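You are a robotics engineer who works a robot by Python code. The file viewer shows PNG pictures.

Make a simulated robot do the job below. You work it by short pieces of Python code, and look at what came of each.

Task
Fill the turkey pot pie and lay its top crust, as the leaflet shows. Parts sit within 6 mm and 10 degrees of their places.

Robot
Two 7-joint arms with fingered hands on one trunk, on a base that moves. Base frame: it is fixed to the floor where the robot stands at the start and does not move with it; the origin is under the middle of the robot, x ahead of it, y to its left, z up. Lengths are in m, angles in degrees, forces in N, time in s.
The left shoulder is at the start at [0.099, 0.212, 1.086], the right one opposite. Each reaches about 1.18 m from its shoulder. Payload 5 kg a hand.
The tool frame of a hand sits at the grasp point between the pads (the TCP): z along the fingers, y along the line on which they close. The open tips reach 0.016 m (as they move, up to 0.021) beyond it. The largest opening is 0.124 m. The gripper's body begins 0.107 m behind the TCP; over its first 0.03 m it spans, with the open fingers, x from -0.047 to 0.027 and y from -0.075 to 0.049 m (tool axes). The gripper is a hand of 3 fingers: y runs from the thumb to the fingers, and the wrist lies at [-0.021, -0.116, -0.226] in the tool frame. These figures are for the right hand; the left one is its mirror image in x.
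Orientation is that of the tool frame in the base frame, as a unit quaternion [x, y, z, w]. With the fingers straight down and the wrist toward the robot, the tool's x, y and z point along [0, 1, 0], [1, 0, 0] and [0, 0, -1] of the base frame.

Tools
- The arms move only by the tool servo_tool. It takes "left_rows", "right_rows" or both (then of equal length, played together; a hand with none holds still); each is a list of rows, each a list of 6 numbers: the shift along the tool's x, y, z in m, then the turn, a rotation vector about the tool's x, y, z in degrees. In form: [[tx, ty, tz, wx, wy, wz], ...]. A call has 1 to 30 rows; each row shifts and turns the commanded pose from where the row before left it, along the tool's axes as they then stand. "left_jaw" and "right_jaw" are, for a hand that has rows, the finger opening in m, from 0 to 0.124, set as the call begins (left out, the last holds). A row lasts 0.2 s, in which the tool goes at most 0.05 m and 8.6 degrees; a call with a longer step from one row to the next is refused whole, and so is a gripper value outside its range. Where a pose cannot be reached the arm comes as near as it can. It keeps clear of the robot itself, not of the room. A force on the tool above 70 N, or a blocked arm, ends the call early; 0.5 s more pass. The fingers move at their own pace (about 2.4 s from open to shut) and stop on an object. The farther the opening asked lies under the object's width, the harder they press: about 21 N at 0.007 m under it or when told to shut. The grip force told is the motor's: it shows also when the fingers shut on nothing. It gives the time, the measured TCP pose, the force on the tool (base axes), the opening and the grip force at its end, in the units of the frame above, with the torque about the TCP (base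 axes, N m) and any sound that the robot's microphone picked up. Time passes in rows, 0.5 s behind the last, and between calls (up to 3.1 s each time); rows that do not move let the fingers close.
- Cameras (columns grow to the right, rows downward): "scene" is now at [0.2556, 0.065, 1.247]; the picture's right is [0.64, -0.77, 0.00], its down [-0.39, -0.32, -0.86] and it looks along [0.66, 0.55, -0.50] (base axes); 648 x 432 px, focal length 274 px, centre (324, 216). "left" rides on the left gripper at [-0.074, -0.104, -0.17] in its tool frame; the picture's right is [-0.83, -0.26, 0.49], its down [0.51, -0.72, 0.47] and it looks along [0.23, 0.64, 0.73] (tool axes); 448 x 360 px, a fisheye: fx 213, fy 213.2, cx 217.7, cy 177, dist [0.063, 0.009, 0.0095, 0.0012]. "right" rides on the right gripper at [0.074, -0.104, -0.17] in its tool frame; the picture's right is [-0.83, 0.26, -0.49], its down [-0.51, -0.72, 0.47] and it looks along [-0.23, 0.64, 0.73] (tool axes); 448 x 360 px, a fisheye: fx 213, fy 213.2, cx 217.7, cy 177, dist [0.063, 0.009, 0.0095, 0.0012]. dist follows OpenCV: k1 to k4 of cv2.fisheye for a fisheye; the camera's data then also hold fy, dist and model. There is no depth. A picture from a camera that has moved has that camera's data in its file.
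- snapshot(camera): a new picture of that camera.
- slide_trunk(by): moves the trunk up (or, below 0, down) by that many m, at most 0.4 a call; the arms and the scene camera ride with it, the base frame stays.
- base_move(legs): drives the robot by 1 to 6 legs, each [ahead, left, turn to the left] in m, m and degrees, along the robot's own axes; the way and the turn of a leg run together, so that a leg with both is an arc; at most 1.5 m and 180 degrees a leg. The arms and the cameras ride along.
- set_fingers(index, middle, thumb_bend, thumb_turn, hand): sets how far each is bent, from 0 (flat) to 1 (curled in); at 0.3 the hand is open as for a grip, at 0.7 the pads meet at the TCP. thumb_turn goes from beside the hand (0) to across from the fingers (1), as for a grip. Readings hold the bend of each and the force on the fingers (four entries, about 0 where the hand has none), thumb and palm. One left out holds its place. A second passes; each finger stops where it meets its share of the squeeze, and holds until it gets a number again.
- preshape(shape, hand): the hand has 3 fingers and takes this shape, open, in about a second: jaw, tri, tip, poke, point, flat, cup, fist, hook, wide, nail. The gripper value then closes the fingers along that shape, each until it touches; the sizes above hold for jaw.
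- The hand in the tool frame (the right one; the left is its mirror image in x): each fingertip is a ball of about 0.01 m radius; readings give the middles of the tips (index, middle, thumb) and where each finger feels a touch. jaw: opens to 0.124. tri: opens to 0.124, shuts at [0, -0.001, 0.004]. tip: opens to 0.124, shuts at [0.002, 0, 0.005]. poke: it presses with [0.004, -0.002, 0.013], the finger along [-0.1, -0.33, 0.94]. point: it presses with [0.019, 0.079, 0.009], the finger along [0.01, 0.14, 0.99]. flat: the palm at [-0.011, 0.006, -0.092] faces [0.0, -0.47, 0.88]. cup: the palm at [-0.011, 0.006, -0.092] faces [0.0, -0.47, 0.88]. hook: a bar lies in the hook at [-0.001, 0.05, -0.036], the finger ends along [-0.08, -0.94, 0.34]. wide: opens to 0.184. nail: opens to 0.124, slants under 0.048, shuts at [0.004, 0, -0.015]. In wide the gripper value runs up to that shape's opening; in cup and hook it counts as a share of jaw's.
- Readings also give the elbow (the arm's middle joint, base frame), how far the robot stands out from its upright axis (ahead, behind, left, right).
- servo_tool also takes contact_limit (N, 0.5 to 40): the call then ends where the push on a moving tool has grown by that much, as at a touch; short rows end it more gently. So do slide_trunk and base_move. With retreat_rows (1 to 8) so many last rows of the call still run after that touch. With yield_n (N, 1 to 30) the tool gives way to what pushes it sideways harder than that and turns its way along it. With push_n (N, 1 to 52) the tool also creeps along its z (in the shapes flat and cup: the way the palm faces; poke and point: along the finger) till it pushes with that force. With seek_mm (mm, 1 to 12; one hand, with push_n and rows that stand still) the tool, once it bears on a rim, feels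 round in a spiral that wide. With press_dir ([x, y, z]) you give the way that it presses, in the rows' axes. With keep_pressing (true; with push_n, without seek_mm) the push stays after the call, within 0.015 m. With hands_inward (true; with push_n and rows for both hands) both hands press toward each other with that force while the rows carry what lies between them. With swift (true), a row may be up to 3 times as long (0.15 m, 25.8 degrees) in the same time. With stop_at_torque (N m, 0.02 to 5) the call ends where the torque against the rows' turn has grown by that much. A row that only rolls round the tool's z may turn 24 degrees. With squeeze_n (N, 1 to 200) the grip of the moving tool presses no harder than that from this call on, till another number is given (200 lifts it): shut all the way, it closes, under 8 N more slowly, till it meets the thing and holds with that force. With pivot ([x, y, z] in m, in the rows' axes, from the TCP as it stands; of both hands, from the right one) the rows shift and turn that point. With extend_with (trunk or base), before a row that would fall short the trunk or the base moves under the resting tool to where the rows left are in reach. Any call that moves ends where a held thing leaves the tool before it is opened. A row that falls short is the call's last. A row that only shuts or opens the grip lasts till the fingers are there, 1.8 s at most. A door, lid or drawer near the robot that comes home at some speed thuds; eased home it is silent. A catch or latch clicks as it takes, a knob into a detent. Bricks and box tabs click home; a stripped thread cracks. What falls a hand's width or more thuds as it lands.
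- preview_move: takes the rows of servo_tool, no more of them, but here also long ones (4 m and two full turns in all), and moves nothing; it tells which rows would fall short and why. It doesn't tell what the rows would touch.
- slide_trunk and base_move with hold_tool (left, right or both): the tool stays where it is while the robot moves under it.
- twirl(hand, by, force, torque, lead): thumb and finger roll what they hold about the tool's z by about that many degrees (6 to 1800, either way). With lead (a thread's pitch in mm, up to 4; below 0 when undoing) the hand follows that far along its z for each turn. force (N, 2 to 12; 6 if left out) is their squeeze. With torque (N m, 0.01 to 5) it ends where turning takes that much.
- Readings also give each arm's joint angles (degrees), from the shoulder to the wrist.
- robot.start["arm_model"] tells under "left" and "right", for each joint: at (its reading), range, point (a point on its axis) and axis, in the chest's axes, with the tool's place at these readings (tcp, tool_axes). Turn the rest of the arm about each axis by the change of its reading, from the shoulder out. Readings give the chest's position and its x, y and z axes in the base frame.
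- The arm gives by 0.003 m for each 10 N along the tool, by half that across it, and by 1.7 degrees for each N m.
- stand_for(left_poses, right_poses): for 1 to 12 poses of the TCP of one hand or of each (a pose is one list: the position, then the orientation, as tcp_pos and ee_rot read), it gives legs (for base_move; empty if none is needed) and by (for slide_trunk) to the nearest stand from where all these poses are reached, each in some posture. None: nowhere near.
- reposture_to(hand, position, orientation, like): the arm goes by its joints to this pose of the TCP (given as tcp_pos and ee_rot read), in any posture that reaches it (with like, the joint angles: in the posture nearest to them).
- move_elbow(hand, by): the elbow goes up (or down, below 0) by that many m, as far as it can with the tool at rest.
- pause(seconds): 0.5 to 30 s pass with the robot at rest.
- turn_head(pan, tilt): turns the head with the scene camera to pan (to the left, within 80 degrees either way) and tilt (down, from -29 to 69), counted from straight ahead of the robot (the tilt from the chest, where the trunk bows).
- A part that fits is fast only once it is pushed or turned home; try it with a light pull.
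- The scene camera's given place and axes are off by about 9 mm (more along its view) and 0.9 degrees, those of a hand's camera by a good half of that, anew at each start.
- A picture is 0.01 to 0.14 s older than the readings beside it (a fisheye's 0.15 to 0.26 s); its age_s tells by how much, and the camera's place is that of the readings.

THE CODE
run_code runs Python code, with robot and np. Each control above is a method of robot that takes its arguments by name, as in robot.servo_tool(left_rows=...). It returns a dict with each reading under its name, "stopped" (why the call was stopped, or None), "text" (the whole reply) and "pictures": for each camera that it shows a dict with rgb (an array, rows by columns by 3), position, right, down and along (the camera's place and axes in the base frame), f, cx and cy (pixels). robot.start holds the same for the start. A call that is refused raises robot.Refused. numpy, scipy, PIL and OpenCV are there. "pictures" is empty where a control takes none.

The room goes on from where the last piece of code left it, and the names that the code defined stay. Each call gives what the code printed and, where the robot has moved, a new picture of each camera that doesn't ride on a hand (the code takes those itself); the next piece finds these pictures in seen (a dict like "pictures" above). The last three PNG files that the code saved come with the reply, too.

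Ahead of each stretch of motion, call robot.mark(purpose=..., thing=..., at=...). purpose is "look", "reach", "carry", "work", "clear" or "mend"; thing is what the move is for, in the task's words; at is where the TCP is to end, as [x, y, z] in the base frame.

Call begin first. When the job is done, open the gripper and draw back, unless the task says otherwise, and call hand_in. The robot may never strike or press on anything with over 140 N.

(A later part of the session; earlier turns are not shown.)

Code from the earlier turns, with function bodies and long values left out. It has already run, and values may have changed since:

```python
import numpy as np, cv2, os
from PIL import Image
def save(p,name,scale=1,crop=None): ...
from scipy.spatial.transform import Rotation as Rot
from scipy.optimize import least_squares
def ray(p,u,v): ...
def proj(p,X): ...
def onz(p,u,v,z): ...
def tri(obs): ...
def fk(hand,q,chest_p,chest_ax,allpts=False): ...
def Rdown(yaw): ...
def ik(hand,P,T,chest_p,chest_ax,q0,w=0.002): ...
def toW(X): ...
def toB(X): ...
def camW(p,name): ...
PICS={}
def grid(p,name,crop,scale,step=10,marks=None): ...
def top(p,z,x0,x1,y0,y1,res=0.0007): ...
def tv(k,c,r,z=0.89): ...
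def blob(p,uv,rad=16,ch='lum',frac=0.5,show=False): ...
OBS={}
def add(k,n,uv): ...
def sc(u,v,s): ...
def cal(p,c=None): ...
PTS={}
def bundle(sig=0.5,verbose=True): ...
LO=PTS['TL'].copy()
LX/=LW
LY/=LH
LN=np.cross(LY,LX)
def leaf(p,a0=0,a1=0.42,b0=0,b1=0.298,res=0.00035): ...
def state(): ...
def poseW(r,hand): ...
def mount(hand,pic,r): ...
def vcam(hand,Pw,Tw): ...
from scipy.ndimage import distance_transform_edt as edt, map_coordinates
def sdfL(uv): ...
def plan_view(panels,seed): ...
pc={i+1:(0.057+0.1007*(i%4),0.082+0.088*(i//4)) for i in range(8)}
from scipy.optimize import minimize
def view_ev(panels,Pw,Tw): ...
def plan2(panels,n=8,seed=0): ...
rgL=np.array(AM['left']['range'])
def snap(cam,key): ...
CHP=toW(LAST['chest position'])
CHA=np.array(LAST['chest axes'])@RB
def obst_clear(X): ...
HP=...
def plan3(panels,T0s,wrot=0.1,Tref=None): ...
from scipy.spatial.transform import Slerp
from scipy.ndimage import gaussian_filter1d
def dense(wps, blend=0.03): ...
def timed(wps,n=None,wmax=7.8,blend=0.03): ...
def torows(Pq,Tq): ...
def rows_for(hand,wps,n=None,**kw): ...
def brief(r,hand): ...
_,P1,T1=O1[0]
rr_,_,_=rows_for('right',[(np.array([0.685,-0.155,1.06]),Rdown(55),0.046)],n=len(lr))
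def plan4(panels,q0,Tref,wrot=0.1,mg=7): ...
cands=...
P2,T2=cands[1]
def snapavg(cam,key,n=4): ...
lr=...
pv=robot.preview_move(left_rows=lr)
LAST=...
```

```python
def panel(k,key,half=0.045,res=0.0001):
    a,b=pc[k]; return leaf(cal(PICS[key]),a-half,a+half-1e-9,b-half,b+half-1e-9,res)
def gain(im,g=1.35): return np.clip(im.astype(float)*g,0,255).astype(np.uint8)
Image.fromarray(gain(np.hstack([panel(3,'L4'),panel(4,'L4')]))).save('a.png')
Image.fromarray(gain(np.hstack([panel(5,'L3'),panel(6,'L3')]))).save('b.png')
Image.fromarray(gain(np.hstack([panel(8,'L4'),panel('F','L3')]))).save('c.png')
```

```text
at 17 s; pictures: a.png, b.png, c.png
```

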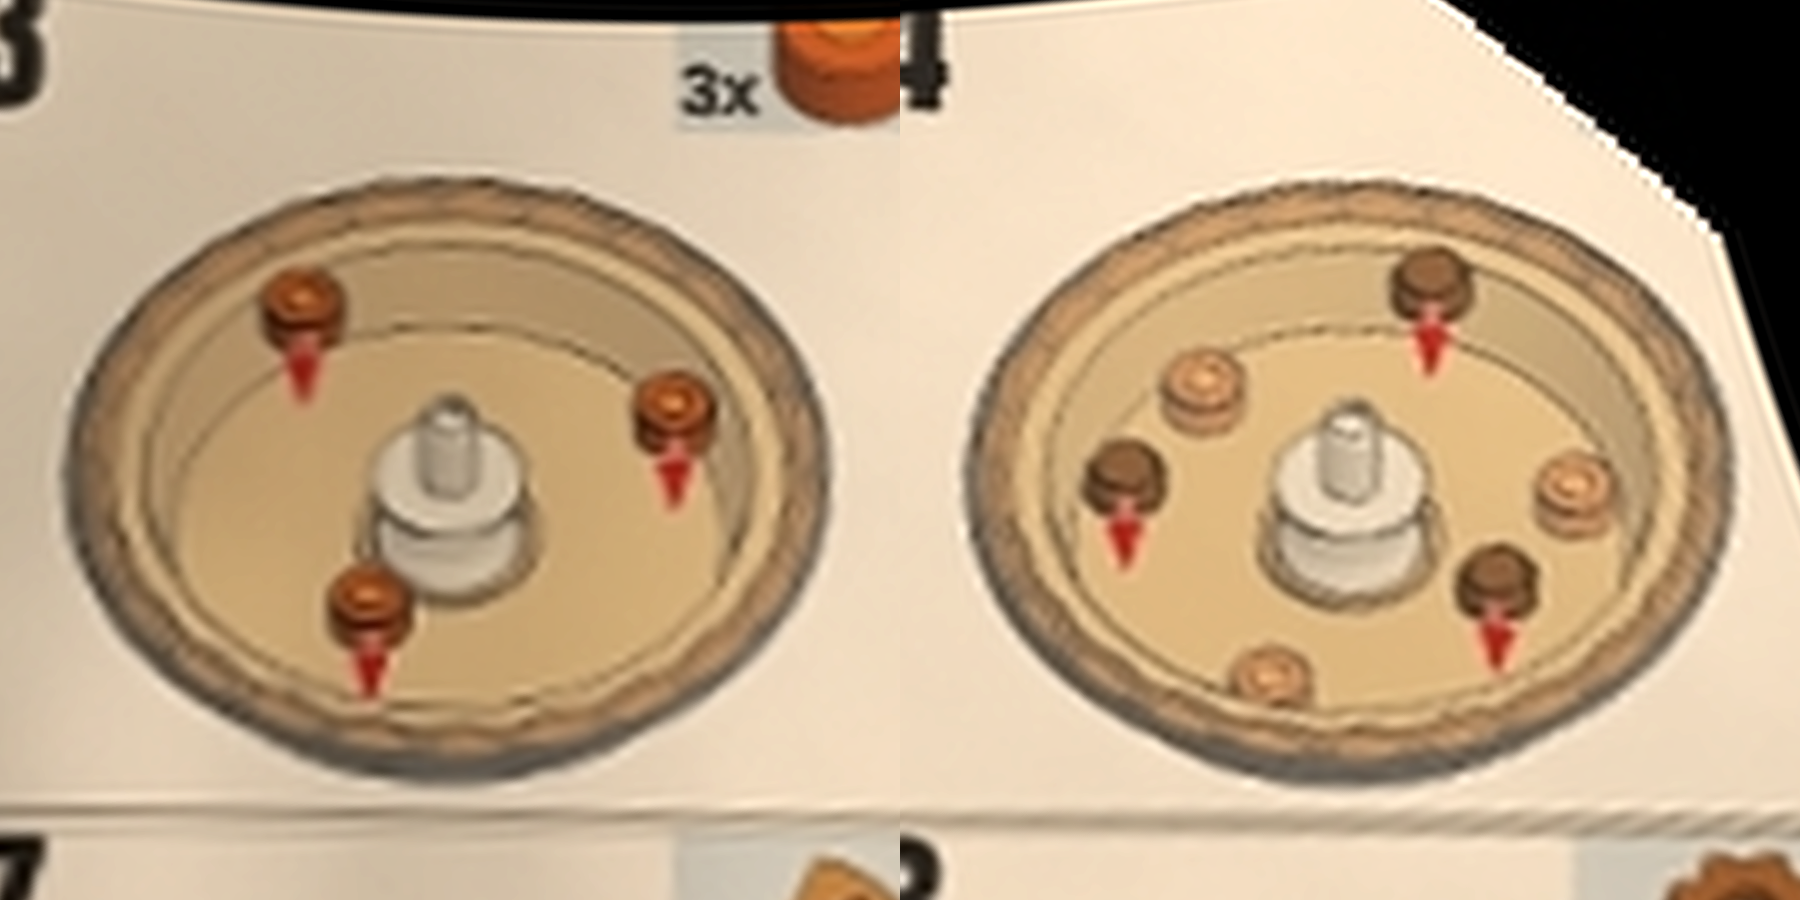

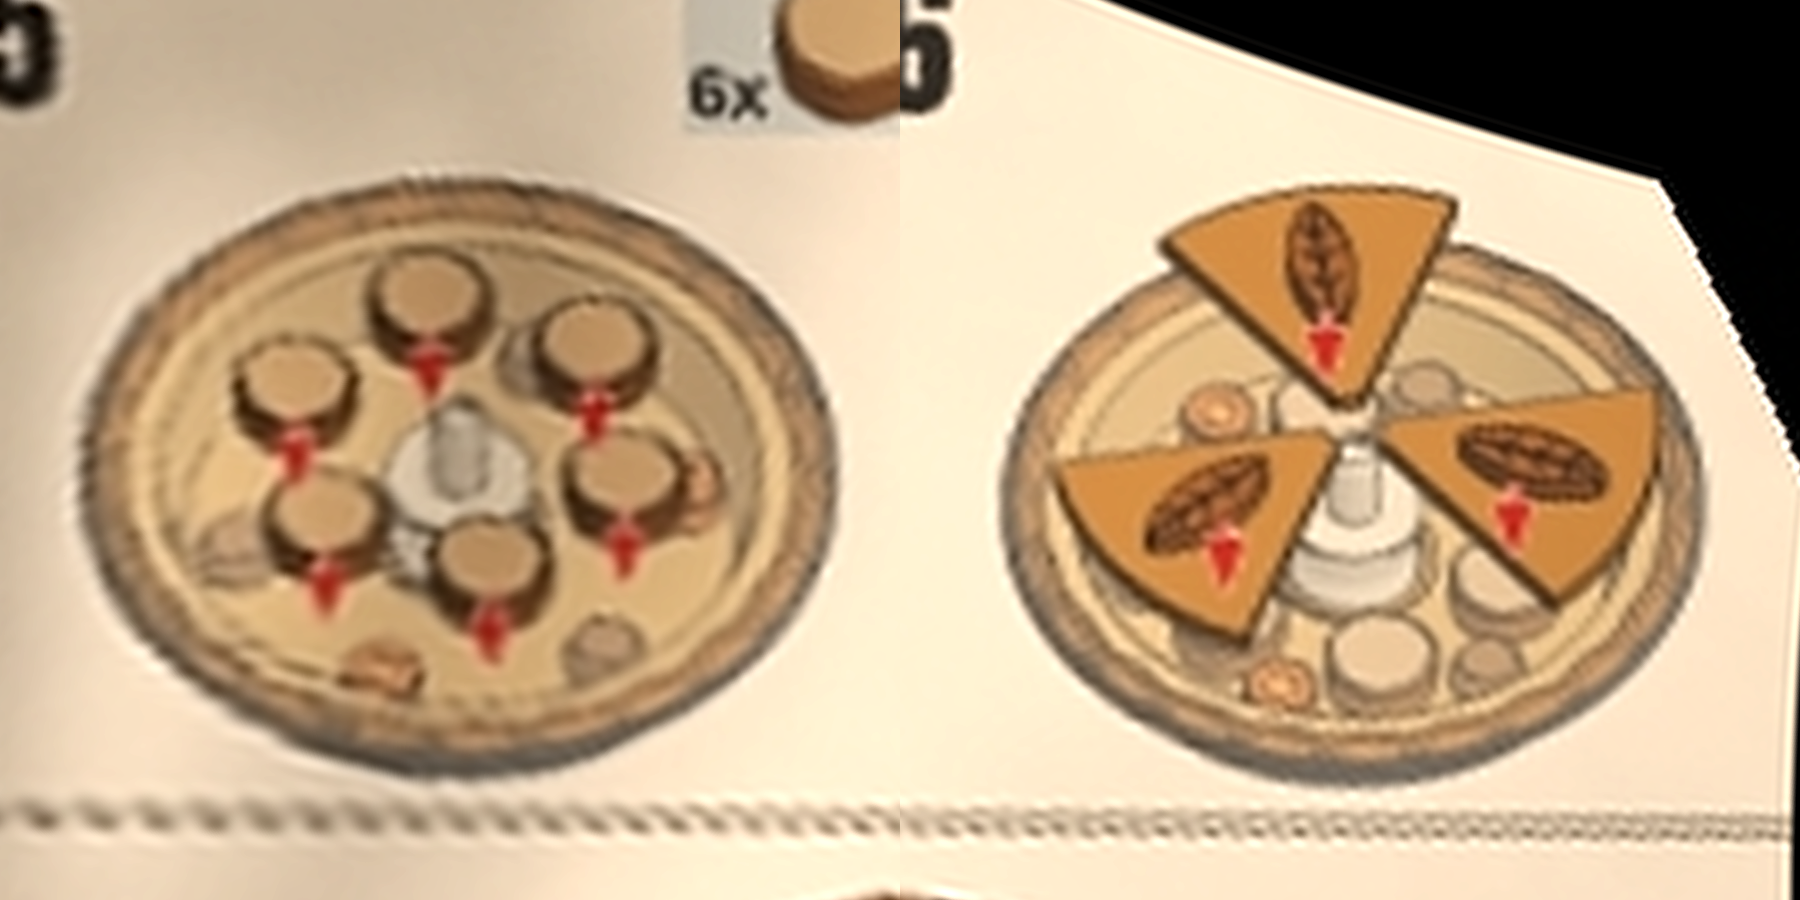

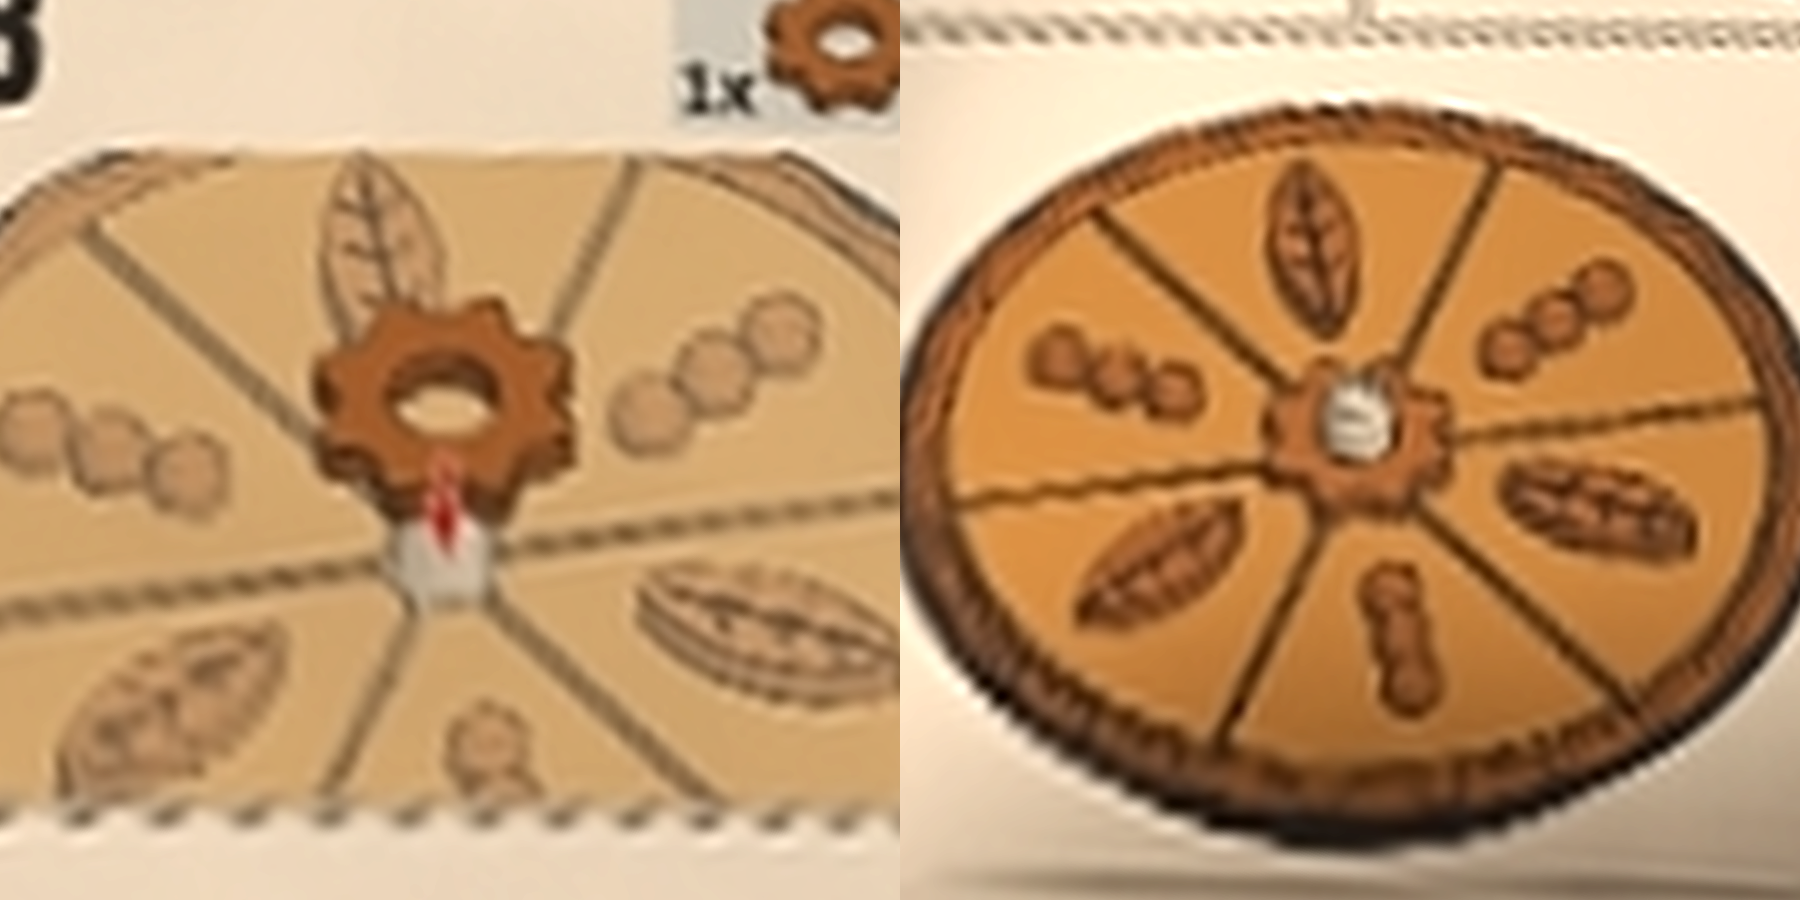

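```python
def patch(p,X,ax,ay,half,res):
    g=np.arange(-half,half+1e-9,res); A,B=np.meshgrid(g,g)
    Y=X+A[...,None]*ax+B[...,None]*ay
    uv=proj(p,Y.reshape(-1,3)).reshape(A.shape+(2,)).astype(np.float32)
    return cv2.remap(np.ascontiguousarray(p['rgb']).astype(np.float32),uv[...,0],uv[...,1],cv2.INTER_CUBIC)
def pres(p,X,ax,ay):
    u=proj(p,[X,X+ax*.001,X+ay*.001]); return np.linalg.svd(u[1:]-u[0])[1]
def match(kref,k,X,ax,ay,half=0.04,res=0.0005,srch=0.008):
    pr,pk=cal(PICS[kref]),cal(PICS[k])
    A=patch(pr,X,ax,ay,half,res); B=patch(pk,X,ax,ay,half+srch,res)
    s=max(0.6/min(pres(pr,X,ax,ay)[1],pres(pk,X,ax,ay)[1])*0.001/res,1)
    f=lambda I:(lambda g:cv2.GaussianBlur(g,(0,0),s)-cv2.GaussianBlur(g,(0,0),s*5))(np.log(I.mean(2).clip(0)+15))
    c=cv2.matchTemplate(f(B),f(A),cv2.TM_CCOEFF_NORMED); j,i=np.unravel_index(c.argmax(),c.shape)
    if not(0<i<c.shape[1]-1 and 0<j<c.shape[0]-1): return None,0
    di=0.5*(c[j,i-1]-c[j,i+1])/(c[j,i-1]-2*c[j,i]+c[j,i+1]); dj=0.5*(c[j-1,i]-c[j+1,i])/(c[j-1,i]-2*c[j,i]+c[j+1,i])
    n=(c.shape[0]-1)/2
    return proj(pk,X+ax*(i+di-n)*res+ay*(j+dj-n)*res)[0],c[j,i]
for key in list(OBS):
    if key[1] in('p1','p5','pA','pF','ring'): del OBS[key]
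for k in pc:
    X=LO+pc[k][0]*LX+pc[k][1]*LY; ref='S3' if k not in (1,5) else 'S2'; nm='pan%s'%k
    add(ref,nm,proj(cal(PICS[ref]),X)[0]); out=[]
    for kk in ('S0','S1','S2','L1','L2','L3','L4','R1','R2','R3'):
        if kk==ref: continue
        uv,c=match(ref,kk,X,LX,LY,0.04)
        if c>0.8: add(kk,nm,uv); out.append((kk,round(float(c),2)))
    print(k,out)
EX,EY=np.array([0,-1.,0]),np.array([-1.,0,0])
X=PTS['ring']; add('L4','ringc',proj(cal(PICS['L4']),X)[0])
for kk in ('S1','S2','L0','L1','L2','R1','R2','R3'):
    uv,c=match('L4',kk,X,EX,EY,0.035); print(kk,round(float(c),2),end=' ')
    if c>0.6: add(kk,'ringc',uv)
add('R3','T1',blob(PICS['R3'],proj(cal(PICS['R3']),PTS['T1'])[0],rad=20,ch='b',frac=.55))
bundle(sig=0.3)
```

```text
1 [('S1', 0.96), ('L1', 0.93), ('L2', 0.95), ('L4', 0.96), ('R1', 0.94), ('R2', 0.93), ('R3', 0.94)]
2 [('L2', 0.93), ('L4', 0.94), ('R1', 0.92), ('R2', 0.91), ('R3', 0.92)]
3 [('S0', 0.96), ('L2', 0.96), ('L4', 0.81), ('R1', 0.94), ('R2', 0.92), ('R3', 0.88)]
4 [('S0', 0.95), ('S1', 0.95), ('S2', 0.95), ('L2', 0.83)]
5 [('S1', 0.94), ('L1', 0.93), ('L2', 0.92), ('L3', 0.95), ('R1', 0.92), ('R2', 0.89), ('R3', 0.91)]
6 [('L1', 0.94), ('L2', 0.95), ('R1', 0.93), ('R2', 0.9), ('R3', 0.92)]
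7 [('S0', 0.96), ('S2', 0.97), ('L1', 0.8), ('L2', 0.96), ('L4', 0.94), ('R1', 0.93), ('R2', 0.9)]
8 [('S0', 0.94), ('S1', 0.95), ('S2', 0.96), ('L2', 0.96), ('L4', 0.95)]
F [('S0', 0.87), ('S1', 0.95), ('S2', 0.96), ('L1', 0.94), ('L2', 0.94), ('L3', 0.95), ('R1', 0.93), ('R2', 0.92), ('R3', 0.91)]
A [('S0', 0.93), ('S1', 0.97), ('S2', 0.98), ('L1', 0.96), ('L2', 0.95), ('L4', 0.96), ('R2', 0.89)]
S1 0.7 S2 0.74 L0 0.77 L1 0.9 L2 0.89 R1 0.69 R2 0.78 R3 0.85 scene [-1.8477 18.2762  4.4058] [-0.2563  0.6234  0.1416]
left [-1.5234 -3.217  -2.5102] [0.0524 0.7419 0.0771]
right [-2.3205  0.333   5.5775] [0.2454 0.5543 0.5823]
BL [0.838  0.3344 0.8819] {'S1': (0.3, -0.5), 'R1': (-0.2, -0.1), 'L1': (0.2, 0.6)}
G [ 0.5485 -0.4986  0.8892] {'S0': (-0.0, 0.1), 'L0': (0.0, 0.1), 'R0': (0.0, -0.2), 'R1': (0.1, 0.1)}
T1 [ 0.7966 -0.277   0.897 ] {'S1': (0.1, -0.1), 'L0': (0.1, -0.2), 'R0': (0.0, 0.2), 'S0': (-0.0, -0.0), 'S2': (0.2, 0.1), 'R3': (0.0, -0.5)}
T2 [ 0.6673 -0.3714  0.8971] {'S1': (-0.1, -0.1), 'L0': (-0.2, -0.0), 'R0': (-0.0, 0.1), 'R1': (-0.1, 0.1), 'S0': (0.1, -0.2), 'S2': (0.1, 0.1)}
T3 [ 0.604  -0.3679  0.8971] {'S1': (0.1, 0.0), 'L0': (-0.2, -0.1), 'R0': (0.0, 0.1), 'R1': (-0.2, 0.0), 'S0': (-0.0, -0.1), 'S2': (-0.0, -0.1)}
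T4 [ 0.7832 -0.5733  0.8971] {'S1': (-0.1, 0.0), 'L0': (-0.0, -0.2), 'R0': (-0.0, 0.2), 'S0': (0.0, -0.1), 'S2': (0.0, 0.1)}
T5 [ 0.6676 -0.5753  0.8972] {'S1': (-0.0, 0.1), 'L0': (0.0, -0.2), 'R0': (-0.0, 0.1), 'R1': (-0.1, 0.1), 'S0': (0.1, -0.1), 'S2': (-0.1, 0.0)}
T6 [ 0.6015 -0.5801  0.8971] {'L0': (-0.0, -0.1), 'R0': (-0.0, 0.1), 'S0': (0.1, -0.2), 'S2': (-0.1, 0.1)}
TL [0.9888 0.3367 1.1391] {'S1': (-0.1, 0.5), 'L1': (-0.2, -0.7)}
TR [ 0.9941 -0.0822  1.1402] {'S1': (-0.8, 0.0), 'R1': (0.2, 0.3), 'S0': (0.3, -0.2)}
blue [0.8297 0.4601 0.8819] {'S1': (-0.1, 0.0), 'R1': (0.1, 0.1), 'L1': (-0.1, 0.0), 'S0': (-0.0, -0.1)}
cBR [0.8705 0.3801 0.8799] {'S1': (0.3, 0.4), 'R1': (-0.4, -0.2), 'L1': (-0.1, -0.5)}
cTL [1.0231 0.7937 1.1407] {'S1': (0.1, -0.4), 'L1': (0.3, 0.5)}
cTR [1.015  0.3778 1.1391] {'S1': (-0.1, 0.5), 'L1': (-0.2, -0.8)}
pan1 [0.9484 0.2794 1.0685] {'S2': (0.1, 0.0), 'S1': (-0.0, -0.1), 'L1': (-0.2, 0.2), 'L2': (0.3, 0.1), 'L4': (-0.1, -0.0), 'R1': (0.0, -0.1), 'R2': (-0.1, 0.2), 'R3': (0.2, 0.1)}
pan2 [0.9493 0.1789 1.0689] {'S3': (-0.1, 0.0), 'L2': (0.2, 0.1), 'L4': (0.1, 0.1), 'R1': (-0.0, -0.2), 'R2': (-0.1, -0.0), 'R3': (0.2, 0.0)}
pan3 [0.9501 0.0781 1.0693] {'S3': (-0.1, 0.0), 'S0': (-0.0, -0.1), 'L2': (0.2, 0.1), 'L4': (0.1, -0.0), 'R1': (-0.1, -0.2), 'R2': (-0.1, -0.1), 'R3': (0.0, 0.0)}
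pan4 [ 0.9518 -0.0226  1.0693] {'S3': (-0.1, 0.0), 'S0': (0.1, -0.1), 'S1': (-0.0, -0.1), 'S2': (-0.0, 0.0), 'L2': (0.1, 0.1)}
pan5 [0.9032 0.2788 0.9925] {'S2': (-0.0, 0.2), 'S1': (-0.2, -0.0), 'L1': (-0.1, 0.1), 'L2': (0.4, 0.1), 'L3': (-0.1, -0.3), 'R1': (-0.0, -0.0), 'R2': (-0.1, 0.3), 'R3': (0.0, 0.0)}
pan6 [0.9045 0.1782 0.9929] {'S3': (-0.1, 0.1), 'L1': (-0.2, 0.1), 'L2': (0.3, 0.1), 'R1': (0.1, -0.1), 'R2': (0.0, 0.2), 'R3': (0.2, -0.1)}
pan7 [0.9064 0.0773 0.993 ] {'S3': (-0.0, 0.0), 'S0': (0.1, -0.1), 'S2': (0.0, -0.1), 'L1': (-0.5, 0.1), 'L2': (0.1, 0.1), 'L4': (0.1, 0.2), 'R1': (0.0, -0.2), 'R2': (0.0, -0.1)}
pan8 [ 0.9071 -0.0236  0.9933] {'S3': (0.0, 0.1), 'S0': (0.1, -0.1), 'S1': (0.1, -0.1), 'S2': (0.1, 0.0), 'L2': (0.1, 0.0), 'L4': (-0.1, 0.0)}
panA [0.8644 0.0269 0.9204] {'S3': (0.0, 0.0), 'S0': (-0.0, -0.0), 'S1': (0.0, -0.1), 'S2': (0.1, 0.0), 'L1': (-0.4, -0.0), 'L2': (0.1, 0.1), 'L4': (-0.0, 0.1), 'R2': (0.2, 0.0)}
panF [0.8642 0.2285 0.9242] {'S3': (-0.1, 0.1), 'S0': (-0.2, 0.0), 'S1': (-0.1, -0.0), 'S2': (-0.1, 0.1), 'L1': (-0.2, 0.0), 'L2': (0.3, 0.1), 'L3': (0.1, -0.1), 'R1': (0.1, -0.1), 'R2': (0.0, 0.3), 'R3': (0.2, -0.1)}
red [ 0.934  -0.4722  0.8822] {'S1': (-0.1, -0.2), 'R0': (-0.1, -0.2), 'L0': (0.2, -0.1), 'S0': (0.1, 0.4)}
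ringc [0.658  0.1956 0.8867] {'L4': (-0.1, 0.5), 'S1': (-0.1, 0.0), 'S2': (0.0, 0.0), 'L0': (0.7, -0.7), 'L1': (-0.4, 0.1), 'L2': (-0.1, 0.1), 'R1': (0.1, -0.8), 'R2': (0.0, 0.0), 'R3': (-0.2, 0.1)}
at 17 s; pictures: none, as the robot has not moved
```

```python
def tipsW(stt,hand):
    Pw,Tw=poseW(stt,hand); return np.array(stt[hand+'_fingertips'])@Tw.T+Pw
def sphere_outline(p,C,r,n=48):
    d=C-p['position']; D=np.linalg.norm(d); d=d/D
    a=np.cross(d,[0.3,0.2,1]); a/=np.linalg.norm(a); b=np.cross(d,a); t=np.linspace(0,2*np.pi,n)
    return C+r*D/np.sqrt(D*D-r*r)*(np.cos(t)[:,None]*a+np.sin(t)[:,None]*b)
def crop_over(key,ctr,half,scale,pts=None,g=1.0,col=(0,255,0)):
    p=cal(PICS[key]); u,v=proj(p,ctr)[0] if len(ctr)==3 else ctr
    N=int(2*half*scale); M=np.array([[scale,0,N/2-scale*u],[0,scale,N/2-scale*v]])
    im=gain(cv2.warpAffine(np.ascontiguousarray(p['rgb']),M,(N,N),flags=cv2.INTER_CUBIC),g)
    if pts is not None:
        for a,b in proj(p,pts)@M[:,:2].T+M[:,2]:
            if abs(a)<5000 and abs(b)<5000: cv2.circle(im,(int(round(a)),int(round(b))),1,col,-1)
    cv2.putText(im,key,(5,18),0,0.6,(255,255,0),1)
    return im
def tipview(key,hand,half,scale):
    tp=tipsW(PICS[key]['state'],hand); p=cal(PICS[key])
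    return crop_over(key,tp.mean(0),half,scale,np.vstack([sphere_outline(p,c,0.01,30) for c in tp]),1.4)
Image.fromarray(np.vstack([np.hstack([tipview('R3','right',70,4),tipview('R2','right',93.34,3),tipview('L4','left',40,7)]),np.hstack([tipview('S3','right',40,7),tipview('S2','right',40,7),tipview('R4','left',28,10)])])).save('a.png')
```

```text
at 17 s; pictures: a.png
```

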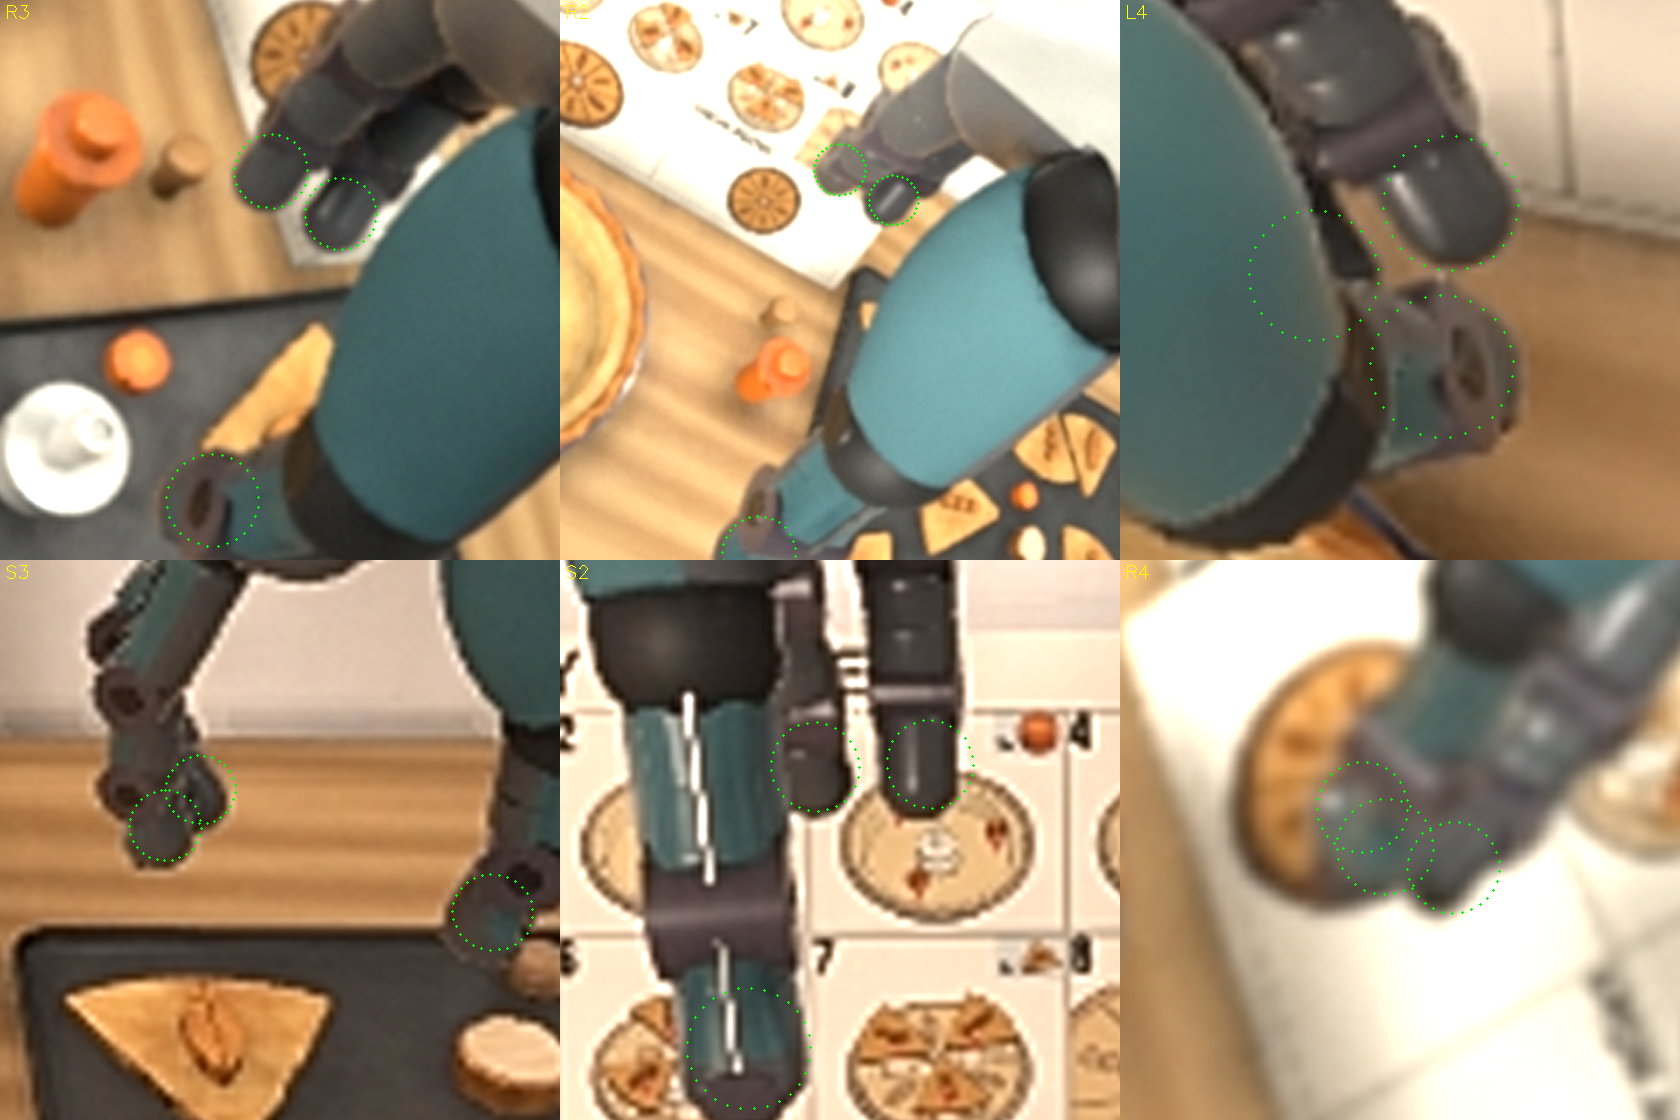

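```python
def circ(cx,cy,z,r,n=72,a0=0,a1=360):
    t=np.radians(np.linspace(a0,a1,n,endpoint=False)); return np.stack([cx+r*np.cos(t),cy+r*np.sin(t),np.full(n,z)],1)
DC=np.array([0.658,0.1956])
def unwrap(key,z,r0=0.09,r1=0.135,res=0.00025,n=1800):
    t=np.radians(np.linspace(0,360,n,endpoint=False)); rr=np.arange(r1,r0,-res)
    X=np.stack([DC[0]+rr[:,None]*np.cos(t),DC[1]+rr[:,None]*np.sin(t),np.full((len(rr),n),z)],-1)
    p=cal(PICS[key]); uv=proj(p,X.reshape(-1,3)).reshape(X.shape[:2]+(2,)).astype(np.float32)
    return cv2.remap(np.ascontiguousarray(p['rgb']),uv[...,0],uv[...,1],cv2.INTER_CUBIC)
Image.fromarray(gain(np.vstack([unwrap(k,0.925) for k in ('L3','L4','R1','R3','S1','L1')]),1.2)).save('a.png')
pts=np.vstack([circ(*DC,0.921,0.125),circ(*DC,0.8867,0.027,36),circ(*DC,0.8867,0.089)])
Image.fromarray(np.vstack([np.hstack([crop_over(k,np.r_[DC,0.9],h,400/h,pts,1.2) for k,h in row]) for row in ((('L4',100),('S1',80)),(('R1',80),('R3',64)))])).save('b.png')
```

```text
at 17 s; pictures: a.png, b.png
```

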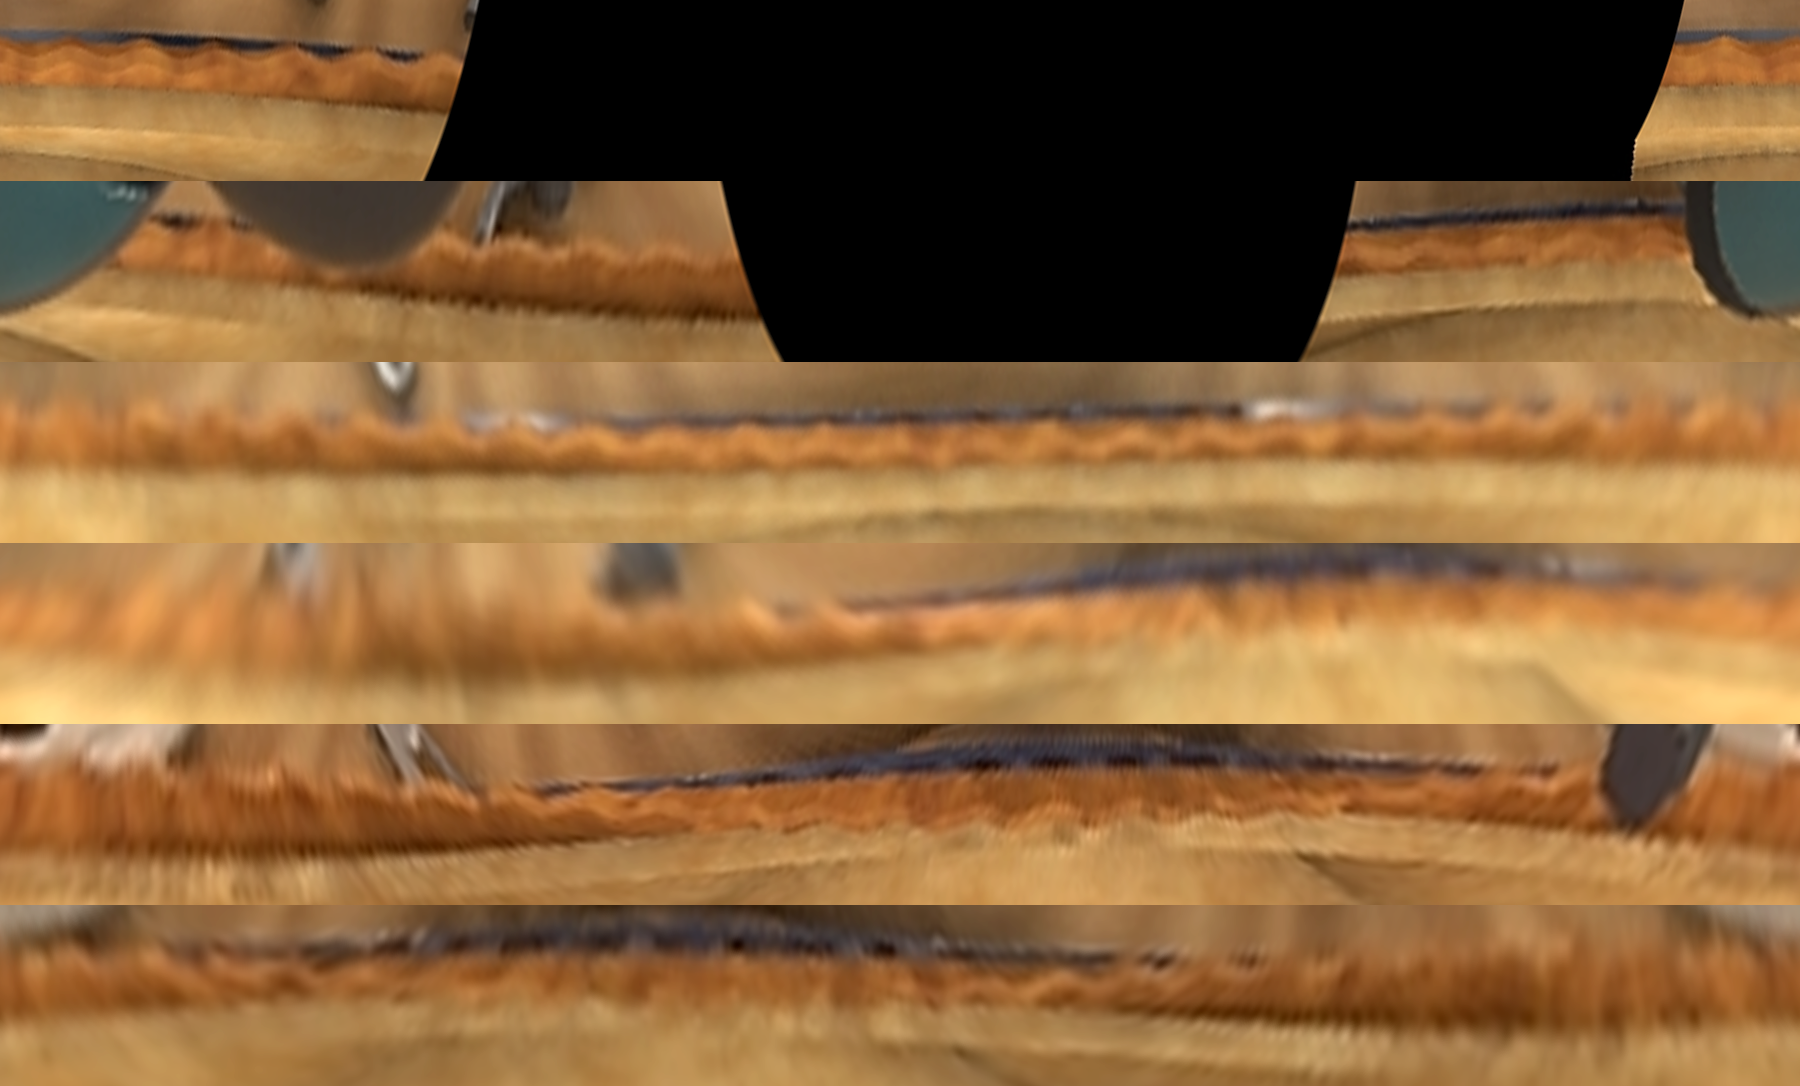

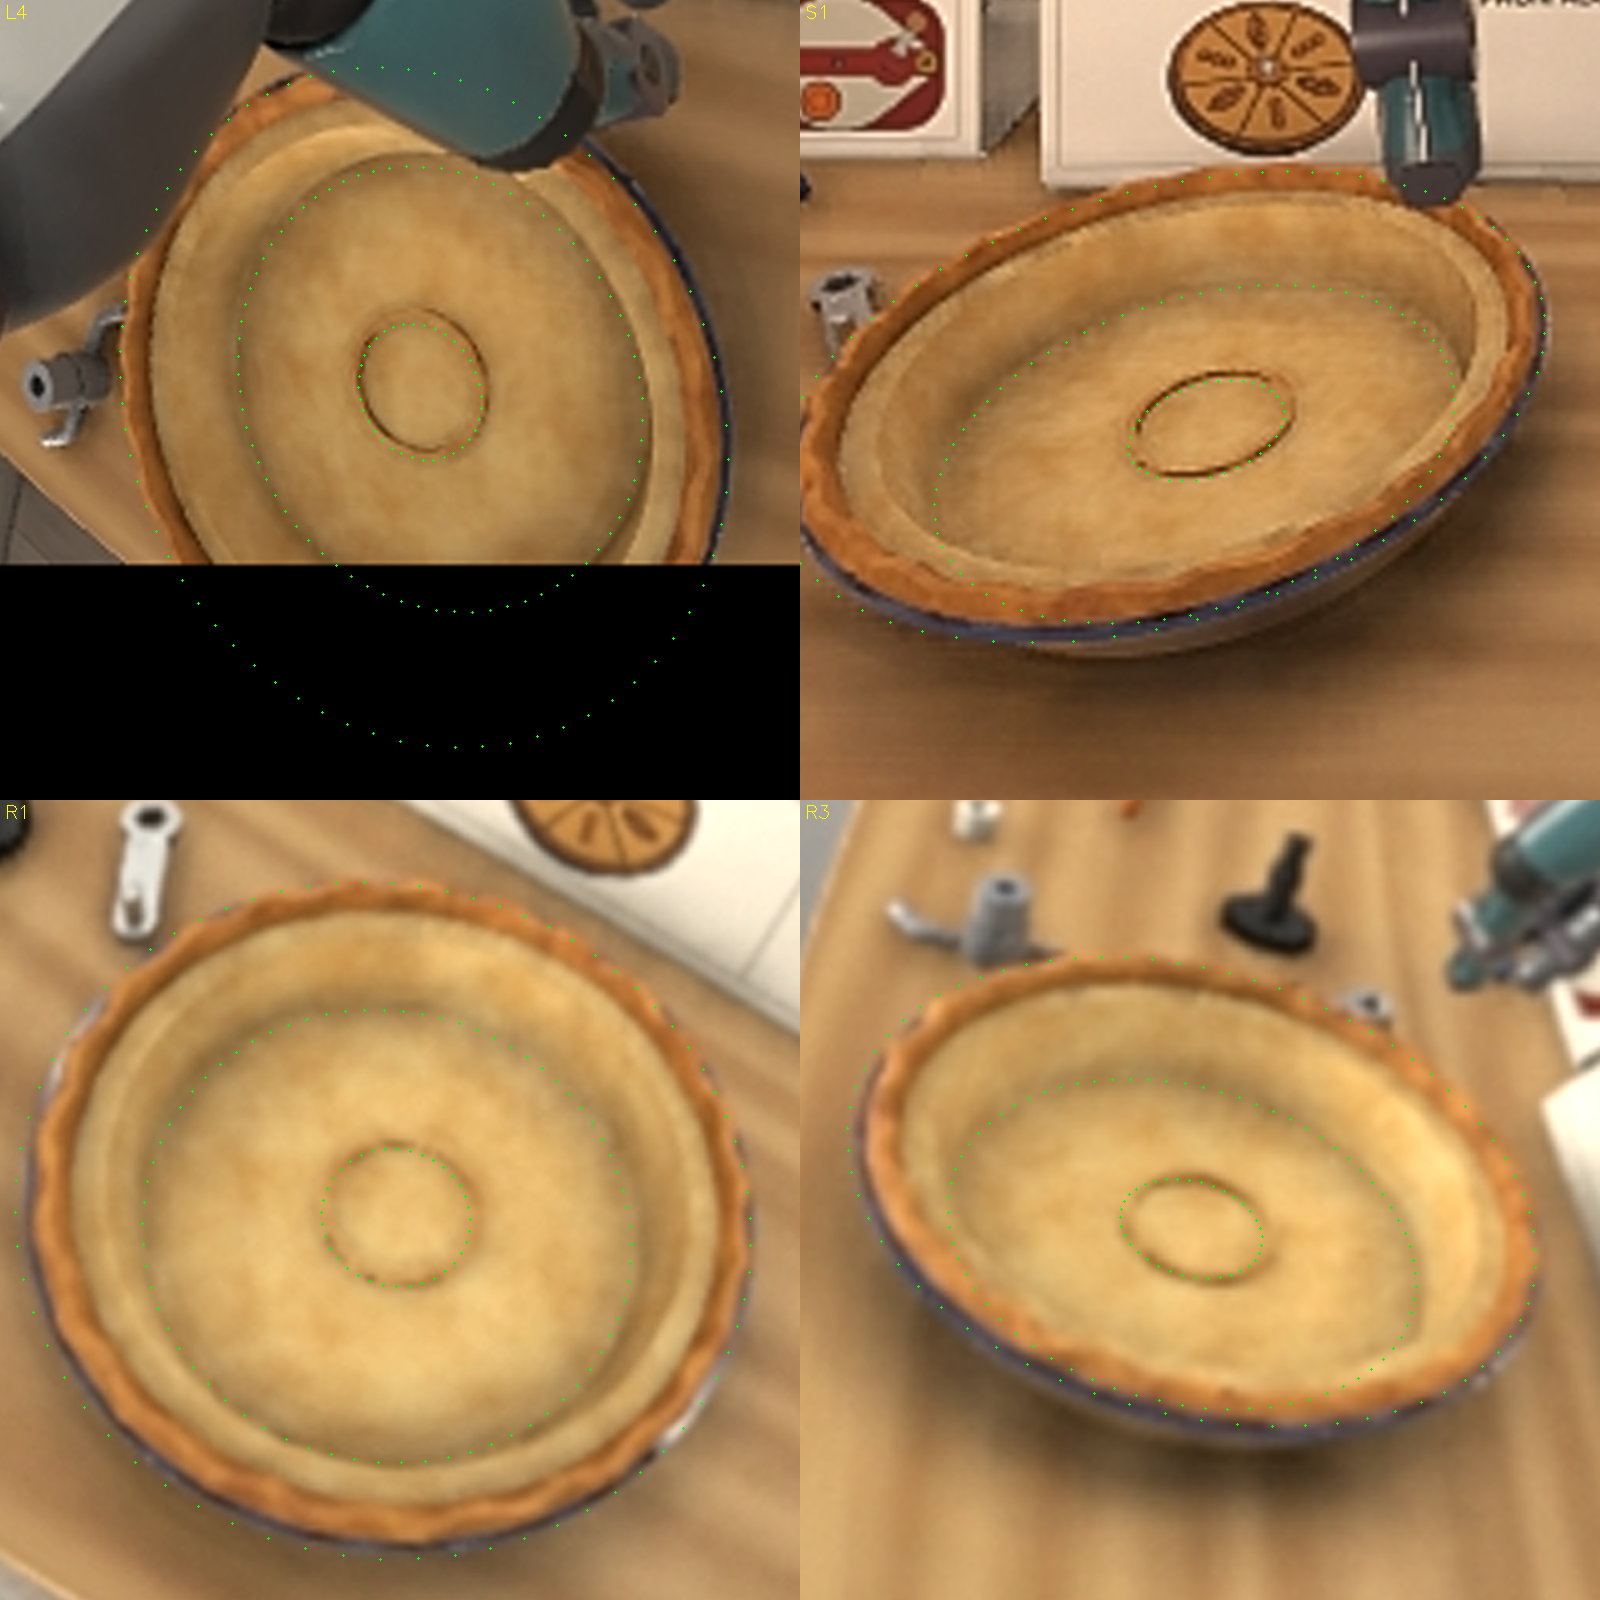

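```python
def chan(p,ch):
    im=p['rgb'].astype(np.float32)+1
    R_,G_,B_=im[...,0],im[...,1],im[...,2]
    return {'lum':np.log(im.mean(2)+10),'gr':G_/R_,'r':R_/255,'g':G_/255,'b':B_/255,'br':B_/R_,'lr':np.log(R_+10)}[ch]
def edge_search(p,g,X,Nrm,mode,rng_px=3.0):
    # X points, Nrm 3D outward normals; mode +1: value rises outward, -1 falls, 0 dark line
    u=proj(p,X); tang=None
    n=proj(p,X+Nrm[0]*1e-4)-u; t=proj(p,X+Nrm[1]*1e-4)-u
    t/=np.linalg.norm(t,axis=1,keepdims=True); nn=np.stack([-t[:,1],t[:,0]],1); nn*=np.sign((nn*n).sum(1))[:,None]
    s=np.arange(-rng_px-1,rng_px+1.01,0.2)
    pr=0
    for dt in (-0.7,0,0.7):
        Q=u[:,None]+s[None,:,None]*nn[:,None]+dt*t[:,None]
        pr=pr+map_coordinates(g,[Q[...,1],Q[...,0]],order=3,mode='nearest',prefilter=True)/3
    d=gaussian_filter1d(pr,2.5,axis=1,order=1 if mode else 2)*(mode*5 if mode else 25)
    d=d[:,5:-5]; s=s[5:-5]; i=d.argmax(1); ok=(i>0)&(i<len(s)-1)
    h,w=g.shape; ok&=(u[:,0]>4)&(u[:,0]<w-5)&(u[:,1]>4)&(u[:,1]<h-5)
    if p.get('model')=='fisheye': ok&=np.hypot(u[:,0]-p['cx'],u[:,1]-p['cy'])<255
    return u+s[i][:,None]*nn,nn,d.max(1),ok
def fit_circle(keys,x0,ch,mode,thr,side=None,fix=(),rngs=(3,2,1.5),n=120,verbose=True,sel=None):
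    x=np.array(x0,float); t=np.radians(np.linspace(0,360,n,endpoint=False))
    Nr=np.stack([np.cos(t),np.sin(t),0*t],1); Tg=np.stack([-np.sin(t),np.cos(t),0*t],1); free=[i for i in range(4) if i not in fix]
    for rg in rngs:
        data=[]
        for k in keys:
            p=cal(PICS[k]); X=circ(*x,n); q,nn,st_,ok=edge_search(p,chan(p,ch),X,(Nr,Tg),mode,rg); ok&=st_>thr
            v=X-p['position']; v/=np.linalg.norm(v,axis=1,keepdims=True); c=(v*Nr).sum(1)
            if side=='far': ok&=c>0.05
            if side=='near': ok&=c<-0.0
            if sel is not None: ok&=sel(k,X)
            data.append((p,q[ok],nn[ok],ok))
        def f(y,split=False):
            xx=x.copy(); xx[free]=y
            o=[((proj(p,circ(*xx,n)[ok])-q)*nn).sum(1) if ok.any() else np.zeros(0) for p,q,nn,ok in data]
            return o if split else np.concatenate(o)
        r_=least_squares(f,x[free],loss='cauchy',f_scale=0.4,x_scale=0.001); x[free]=r_.x
    if verbose: print(x.round(4),{k:(len(e),round(float(np.median(e)),2),round(float(np.median(np.abs(e))),2)) for k,e in zip(keys,f(x[free],True)) if len(e)})
    return x
KS=['L1','L2','L3','L4','R1','R2','R3','S1','S2']
print('crimp foot');A=fit_circle(KS,[0.66,0.194,0.918,0.109],'gr',-1,0.02,'far')
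print('ring');C=fit_circle(KS,[0.66,0.194,0.887,0.0275],'lum',0,0.01)
print('blue');B=fit_circle(KS,[0.66,0.194,0.917,0.123],'lr',1,0.05,'near')
print('ledge in');D=fit_circle(['L3','L4','S1','S2','R1'],[0.66,0.194,0.918,0.099],'lum',1,0.015,'near')
```

```text
crimp foot
[0.6612 0.1949 0.9185 0.111 ] {'L1': (66, 0.09, 0.11), 'L2': (66, -0.1, 0.1), 'L3': (25, -0.06, 0.16), 'L4': (41, -0.12, 0.27), 'R1': (81, -0.09, 0.1), 'R2': (81, -0.09, 0.29), 'R3': (68, -0.01, 0.12), 'S1': (67, 0.12, 0.12), 'S2': (67, 0.09, 0.1)}
ring
[0.6611 0.1947 0.8865 0.0278] {'L1': (120, -0.09, 0.27), 'L2': (120, 0.08, 0.12), 'L3': (12, -1.25, 1.25), 'L4': (106, 0.05, 0.31), 'R1': (114, -0.08, 0.45), 'R2': (120, 0.28, 0.48), 'R3': (119, 0.1, 0.27), 'S1': (119, -0.1, 0.3), 'S2': (120, 0.09, 0.29)}
blue
[0.6607 0.1954 0.9176 0.1249] {'L1': (46, 0.15, 0.17), 'L2': (34, -0.95, 0.95), 'L4': (23, 0.27, 0.32), 'R1': (28, 0.16, 0.29), 'R2': (24, -0.25, 0.25), 'R3': (36, -0.31, 0.31), 'S1': (34, 0.08, 0.13), 'S2': (32, 0.5, 0.7)}
ledge in
[0.6609 0.1946 0.9181 0.0991] {'L3': (13, 0.14, 0.26), 'L4': (31, -0.28, 0.48), 'S1': (38, -0.09, 0.1), 'S2': (47, 0.1, 0.1), 'R1': (34, -0.09, 0.28)}
at 17 s; pictures: none, as the robot has not moved
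```

```python
DC=np.array([0.661,0.1948])
snapavg('scene','S4',6)
def cz(key,c,halfm=0.045,N=440,pts=None,g=1.3):
    p=cal(PICS[key]); s=pres(p,np.array(c,float),EX,EY)[0]*1000*halfm
    return crop_over(key,np.array(c,float),s,N/2/s+1e-9,pts,g)[:N,:N]
def sheet(rows,name): Image.fromarray(np.vstack([np.hstack(r_) for r_ in rows])).save(name)
for k in ('S1','S2','R3','L0'): print(k,cal(PICS[k])['position'])
print('funnel top',tri([(cal(PICS['S1']),*sc(813,475,2)),(cal(PICS['R3']),*sc(455,628,2.5)),(cal(PICS['S0']),200+243/4-.4,150+115/4-.4)]))
sheet([[cz(k,[0.685,-0.152,0.91],0.06) for k in ('S1','S4','R3','S0')],
       [cz(k,[0.82,-0.285,0.89],0.06) for k in ('S1','S4','R3','R0')],
       [cz(k,[0.74,-0.125,0.89],0.035) for k in ('S1','S4','R3','L4')],
       [cz(k,[0.58,-0.165,0.89],0.06) for k in ('S1','S4','R3','S0')]],'a.png')
```

```text
S1 [0.2738 0.0013 1.2294]
S2 [0.2443 0.0015 1.3519]
R3 [ 0.5646 -0.1946  1.2255]
L0 [ 0.3224 -0.1081  1.3   ]
funnel top (array([ 0.6868, -0.1565,  0.9417]), [array([0.1, 0. ]), array([-0.1, -0.4]), array([ 0.2, -0. ])])
at 17 s; pictures: a.png
```

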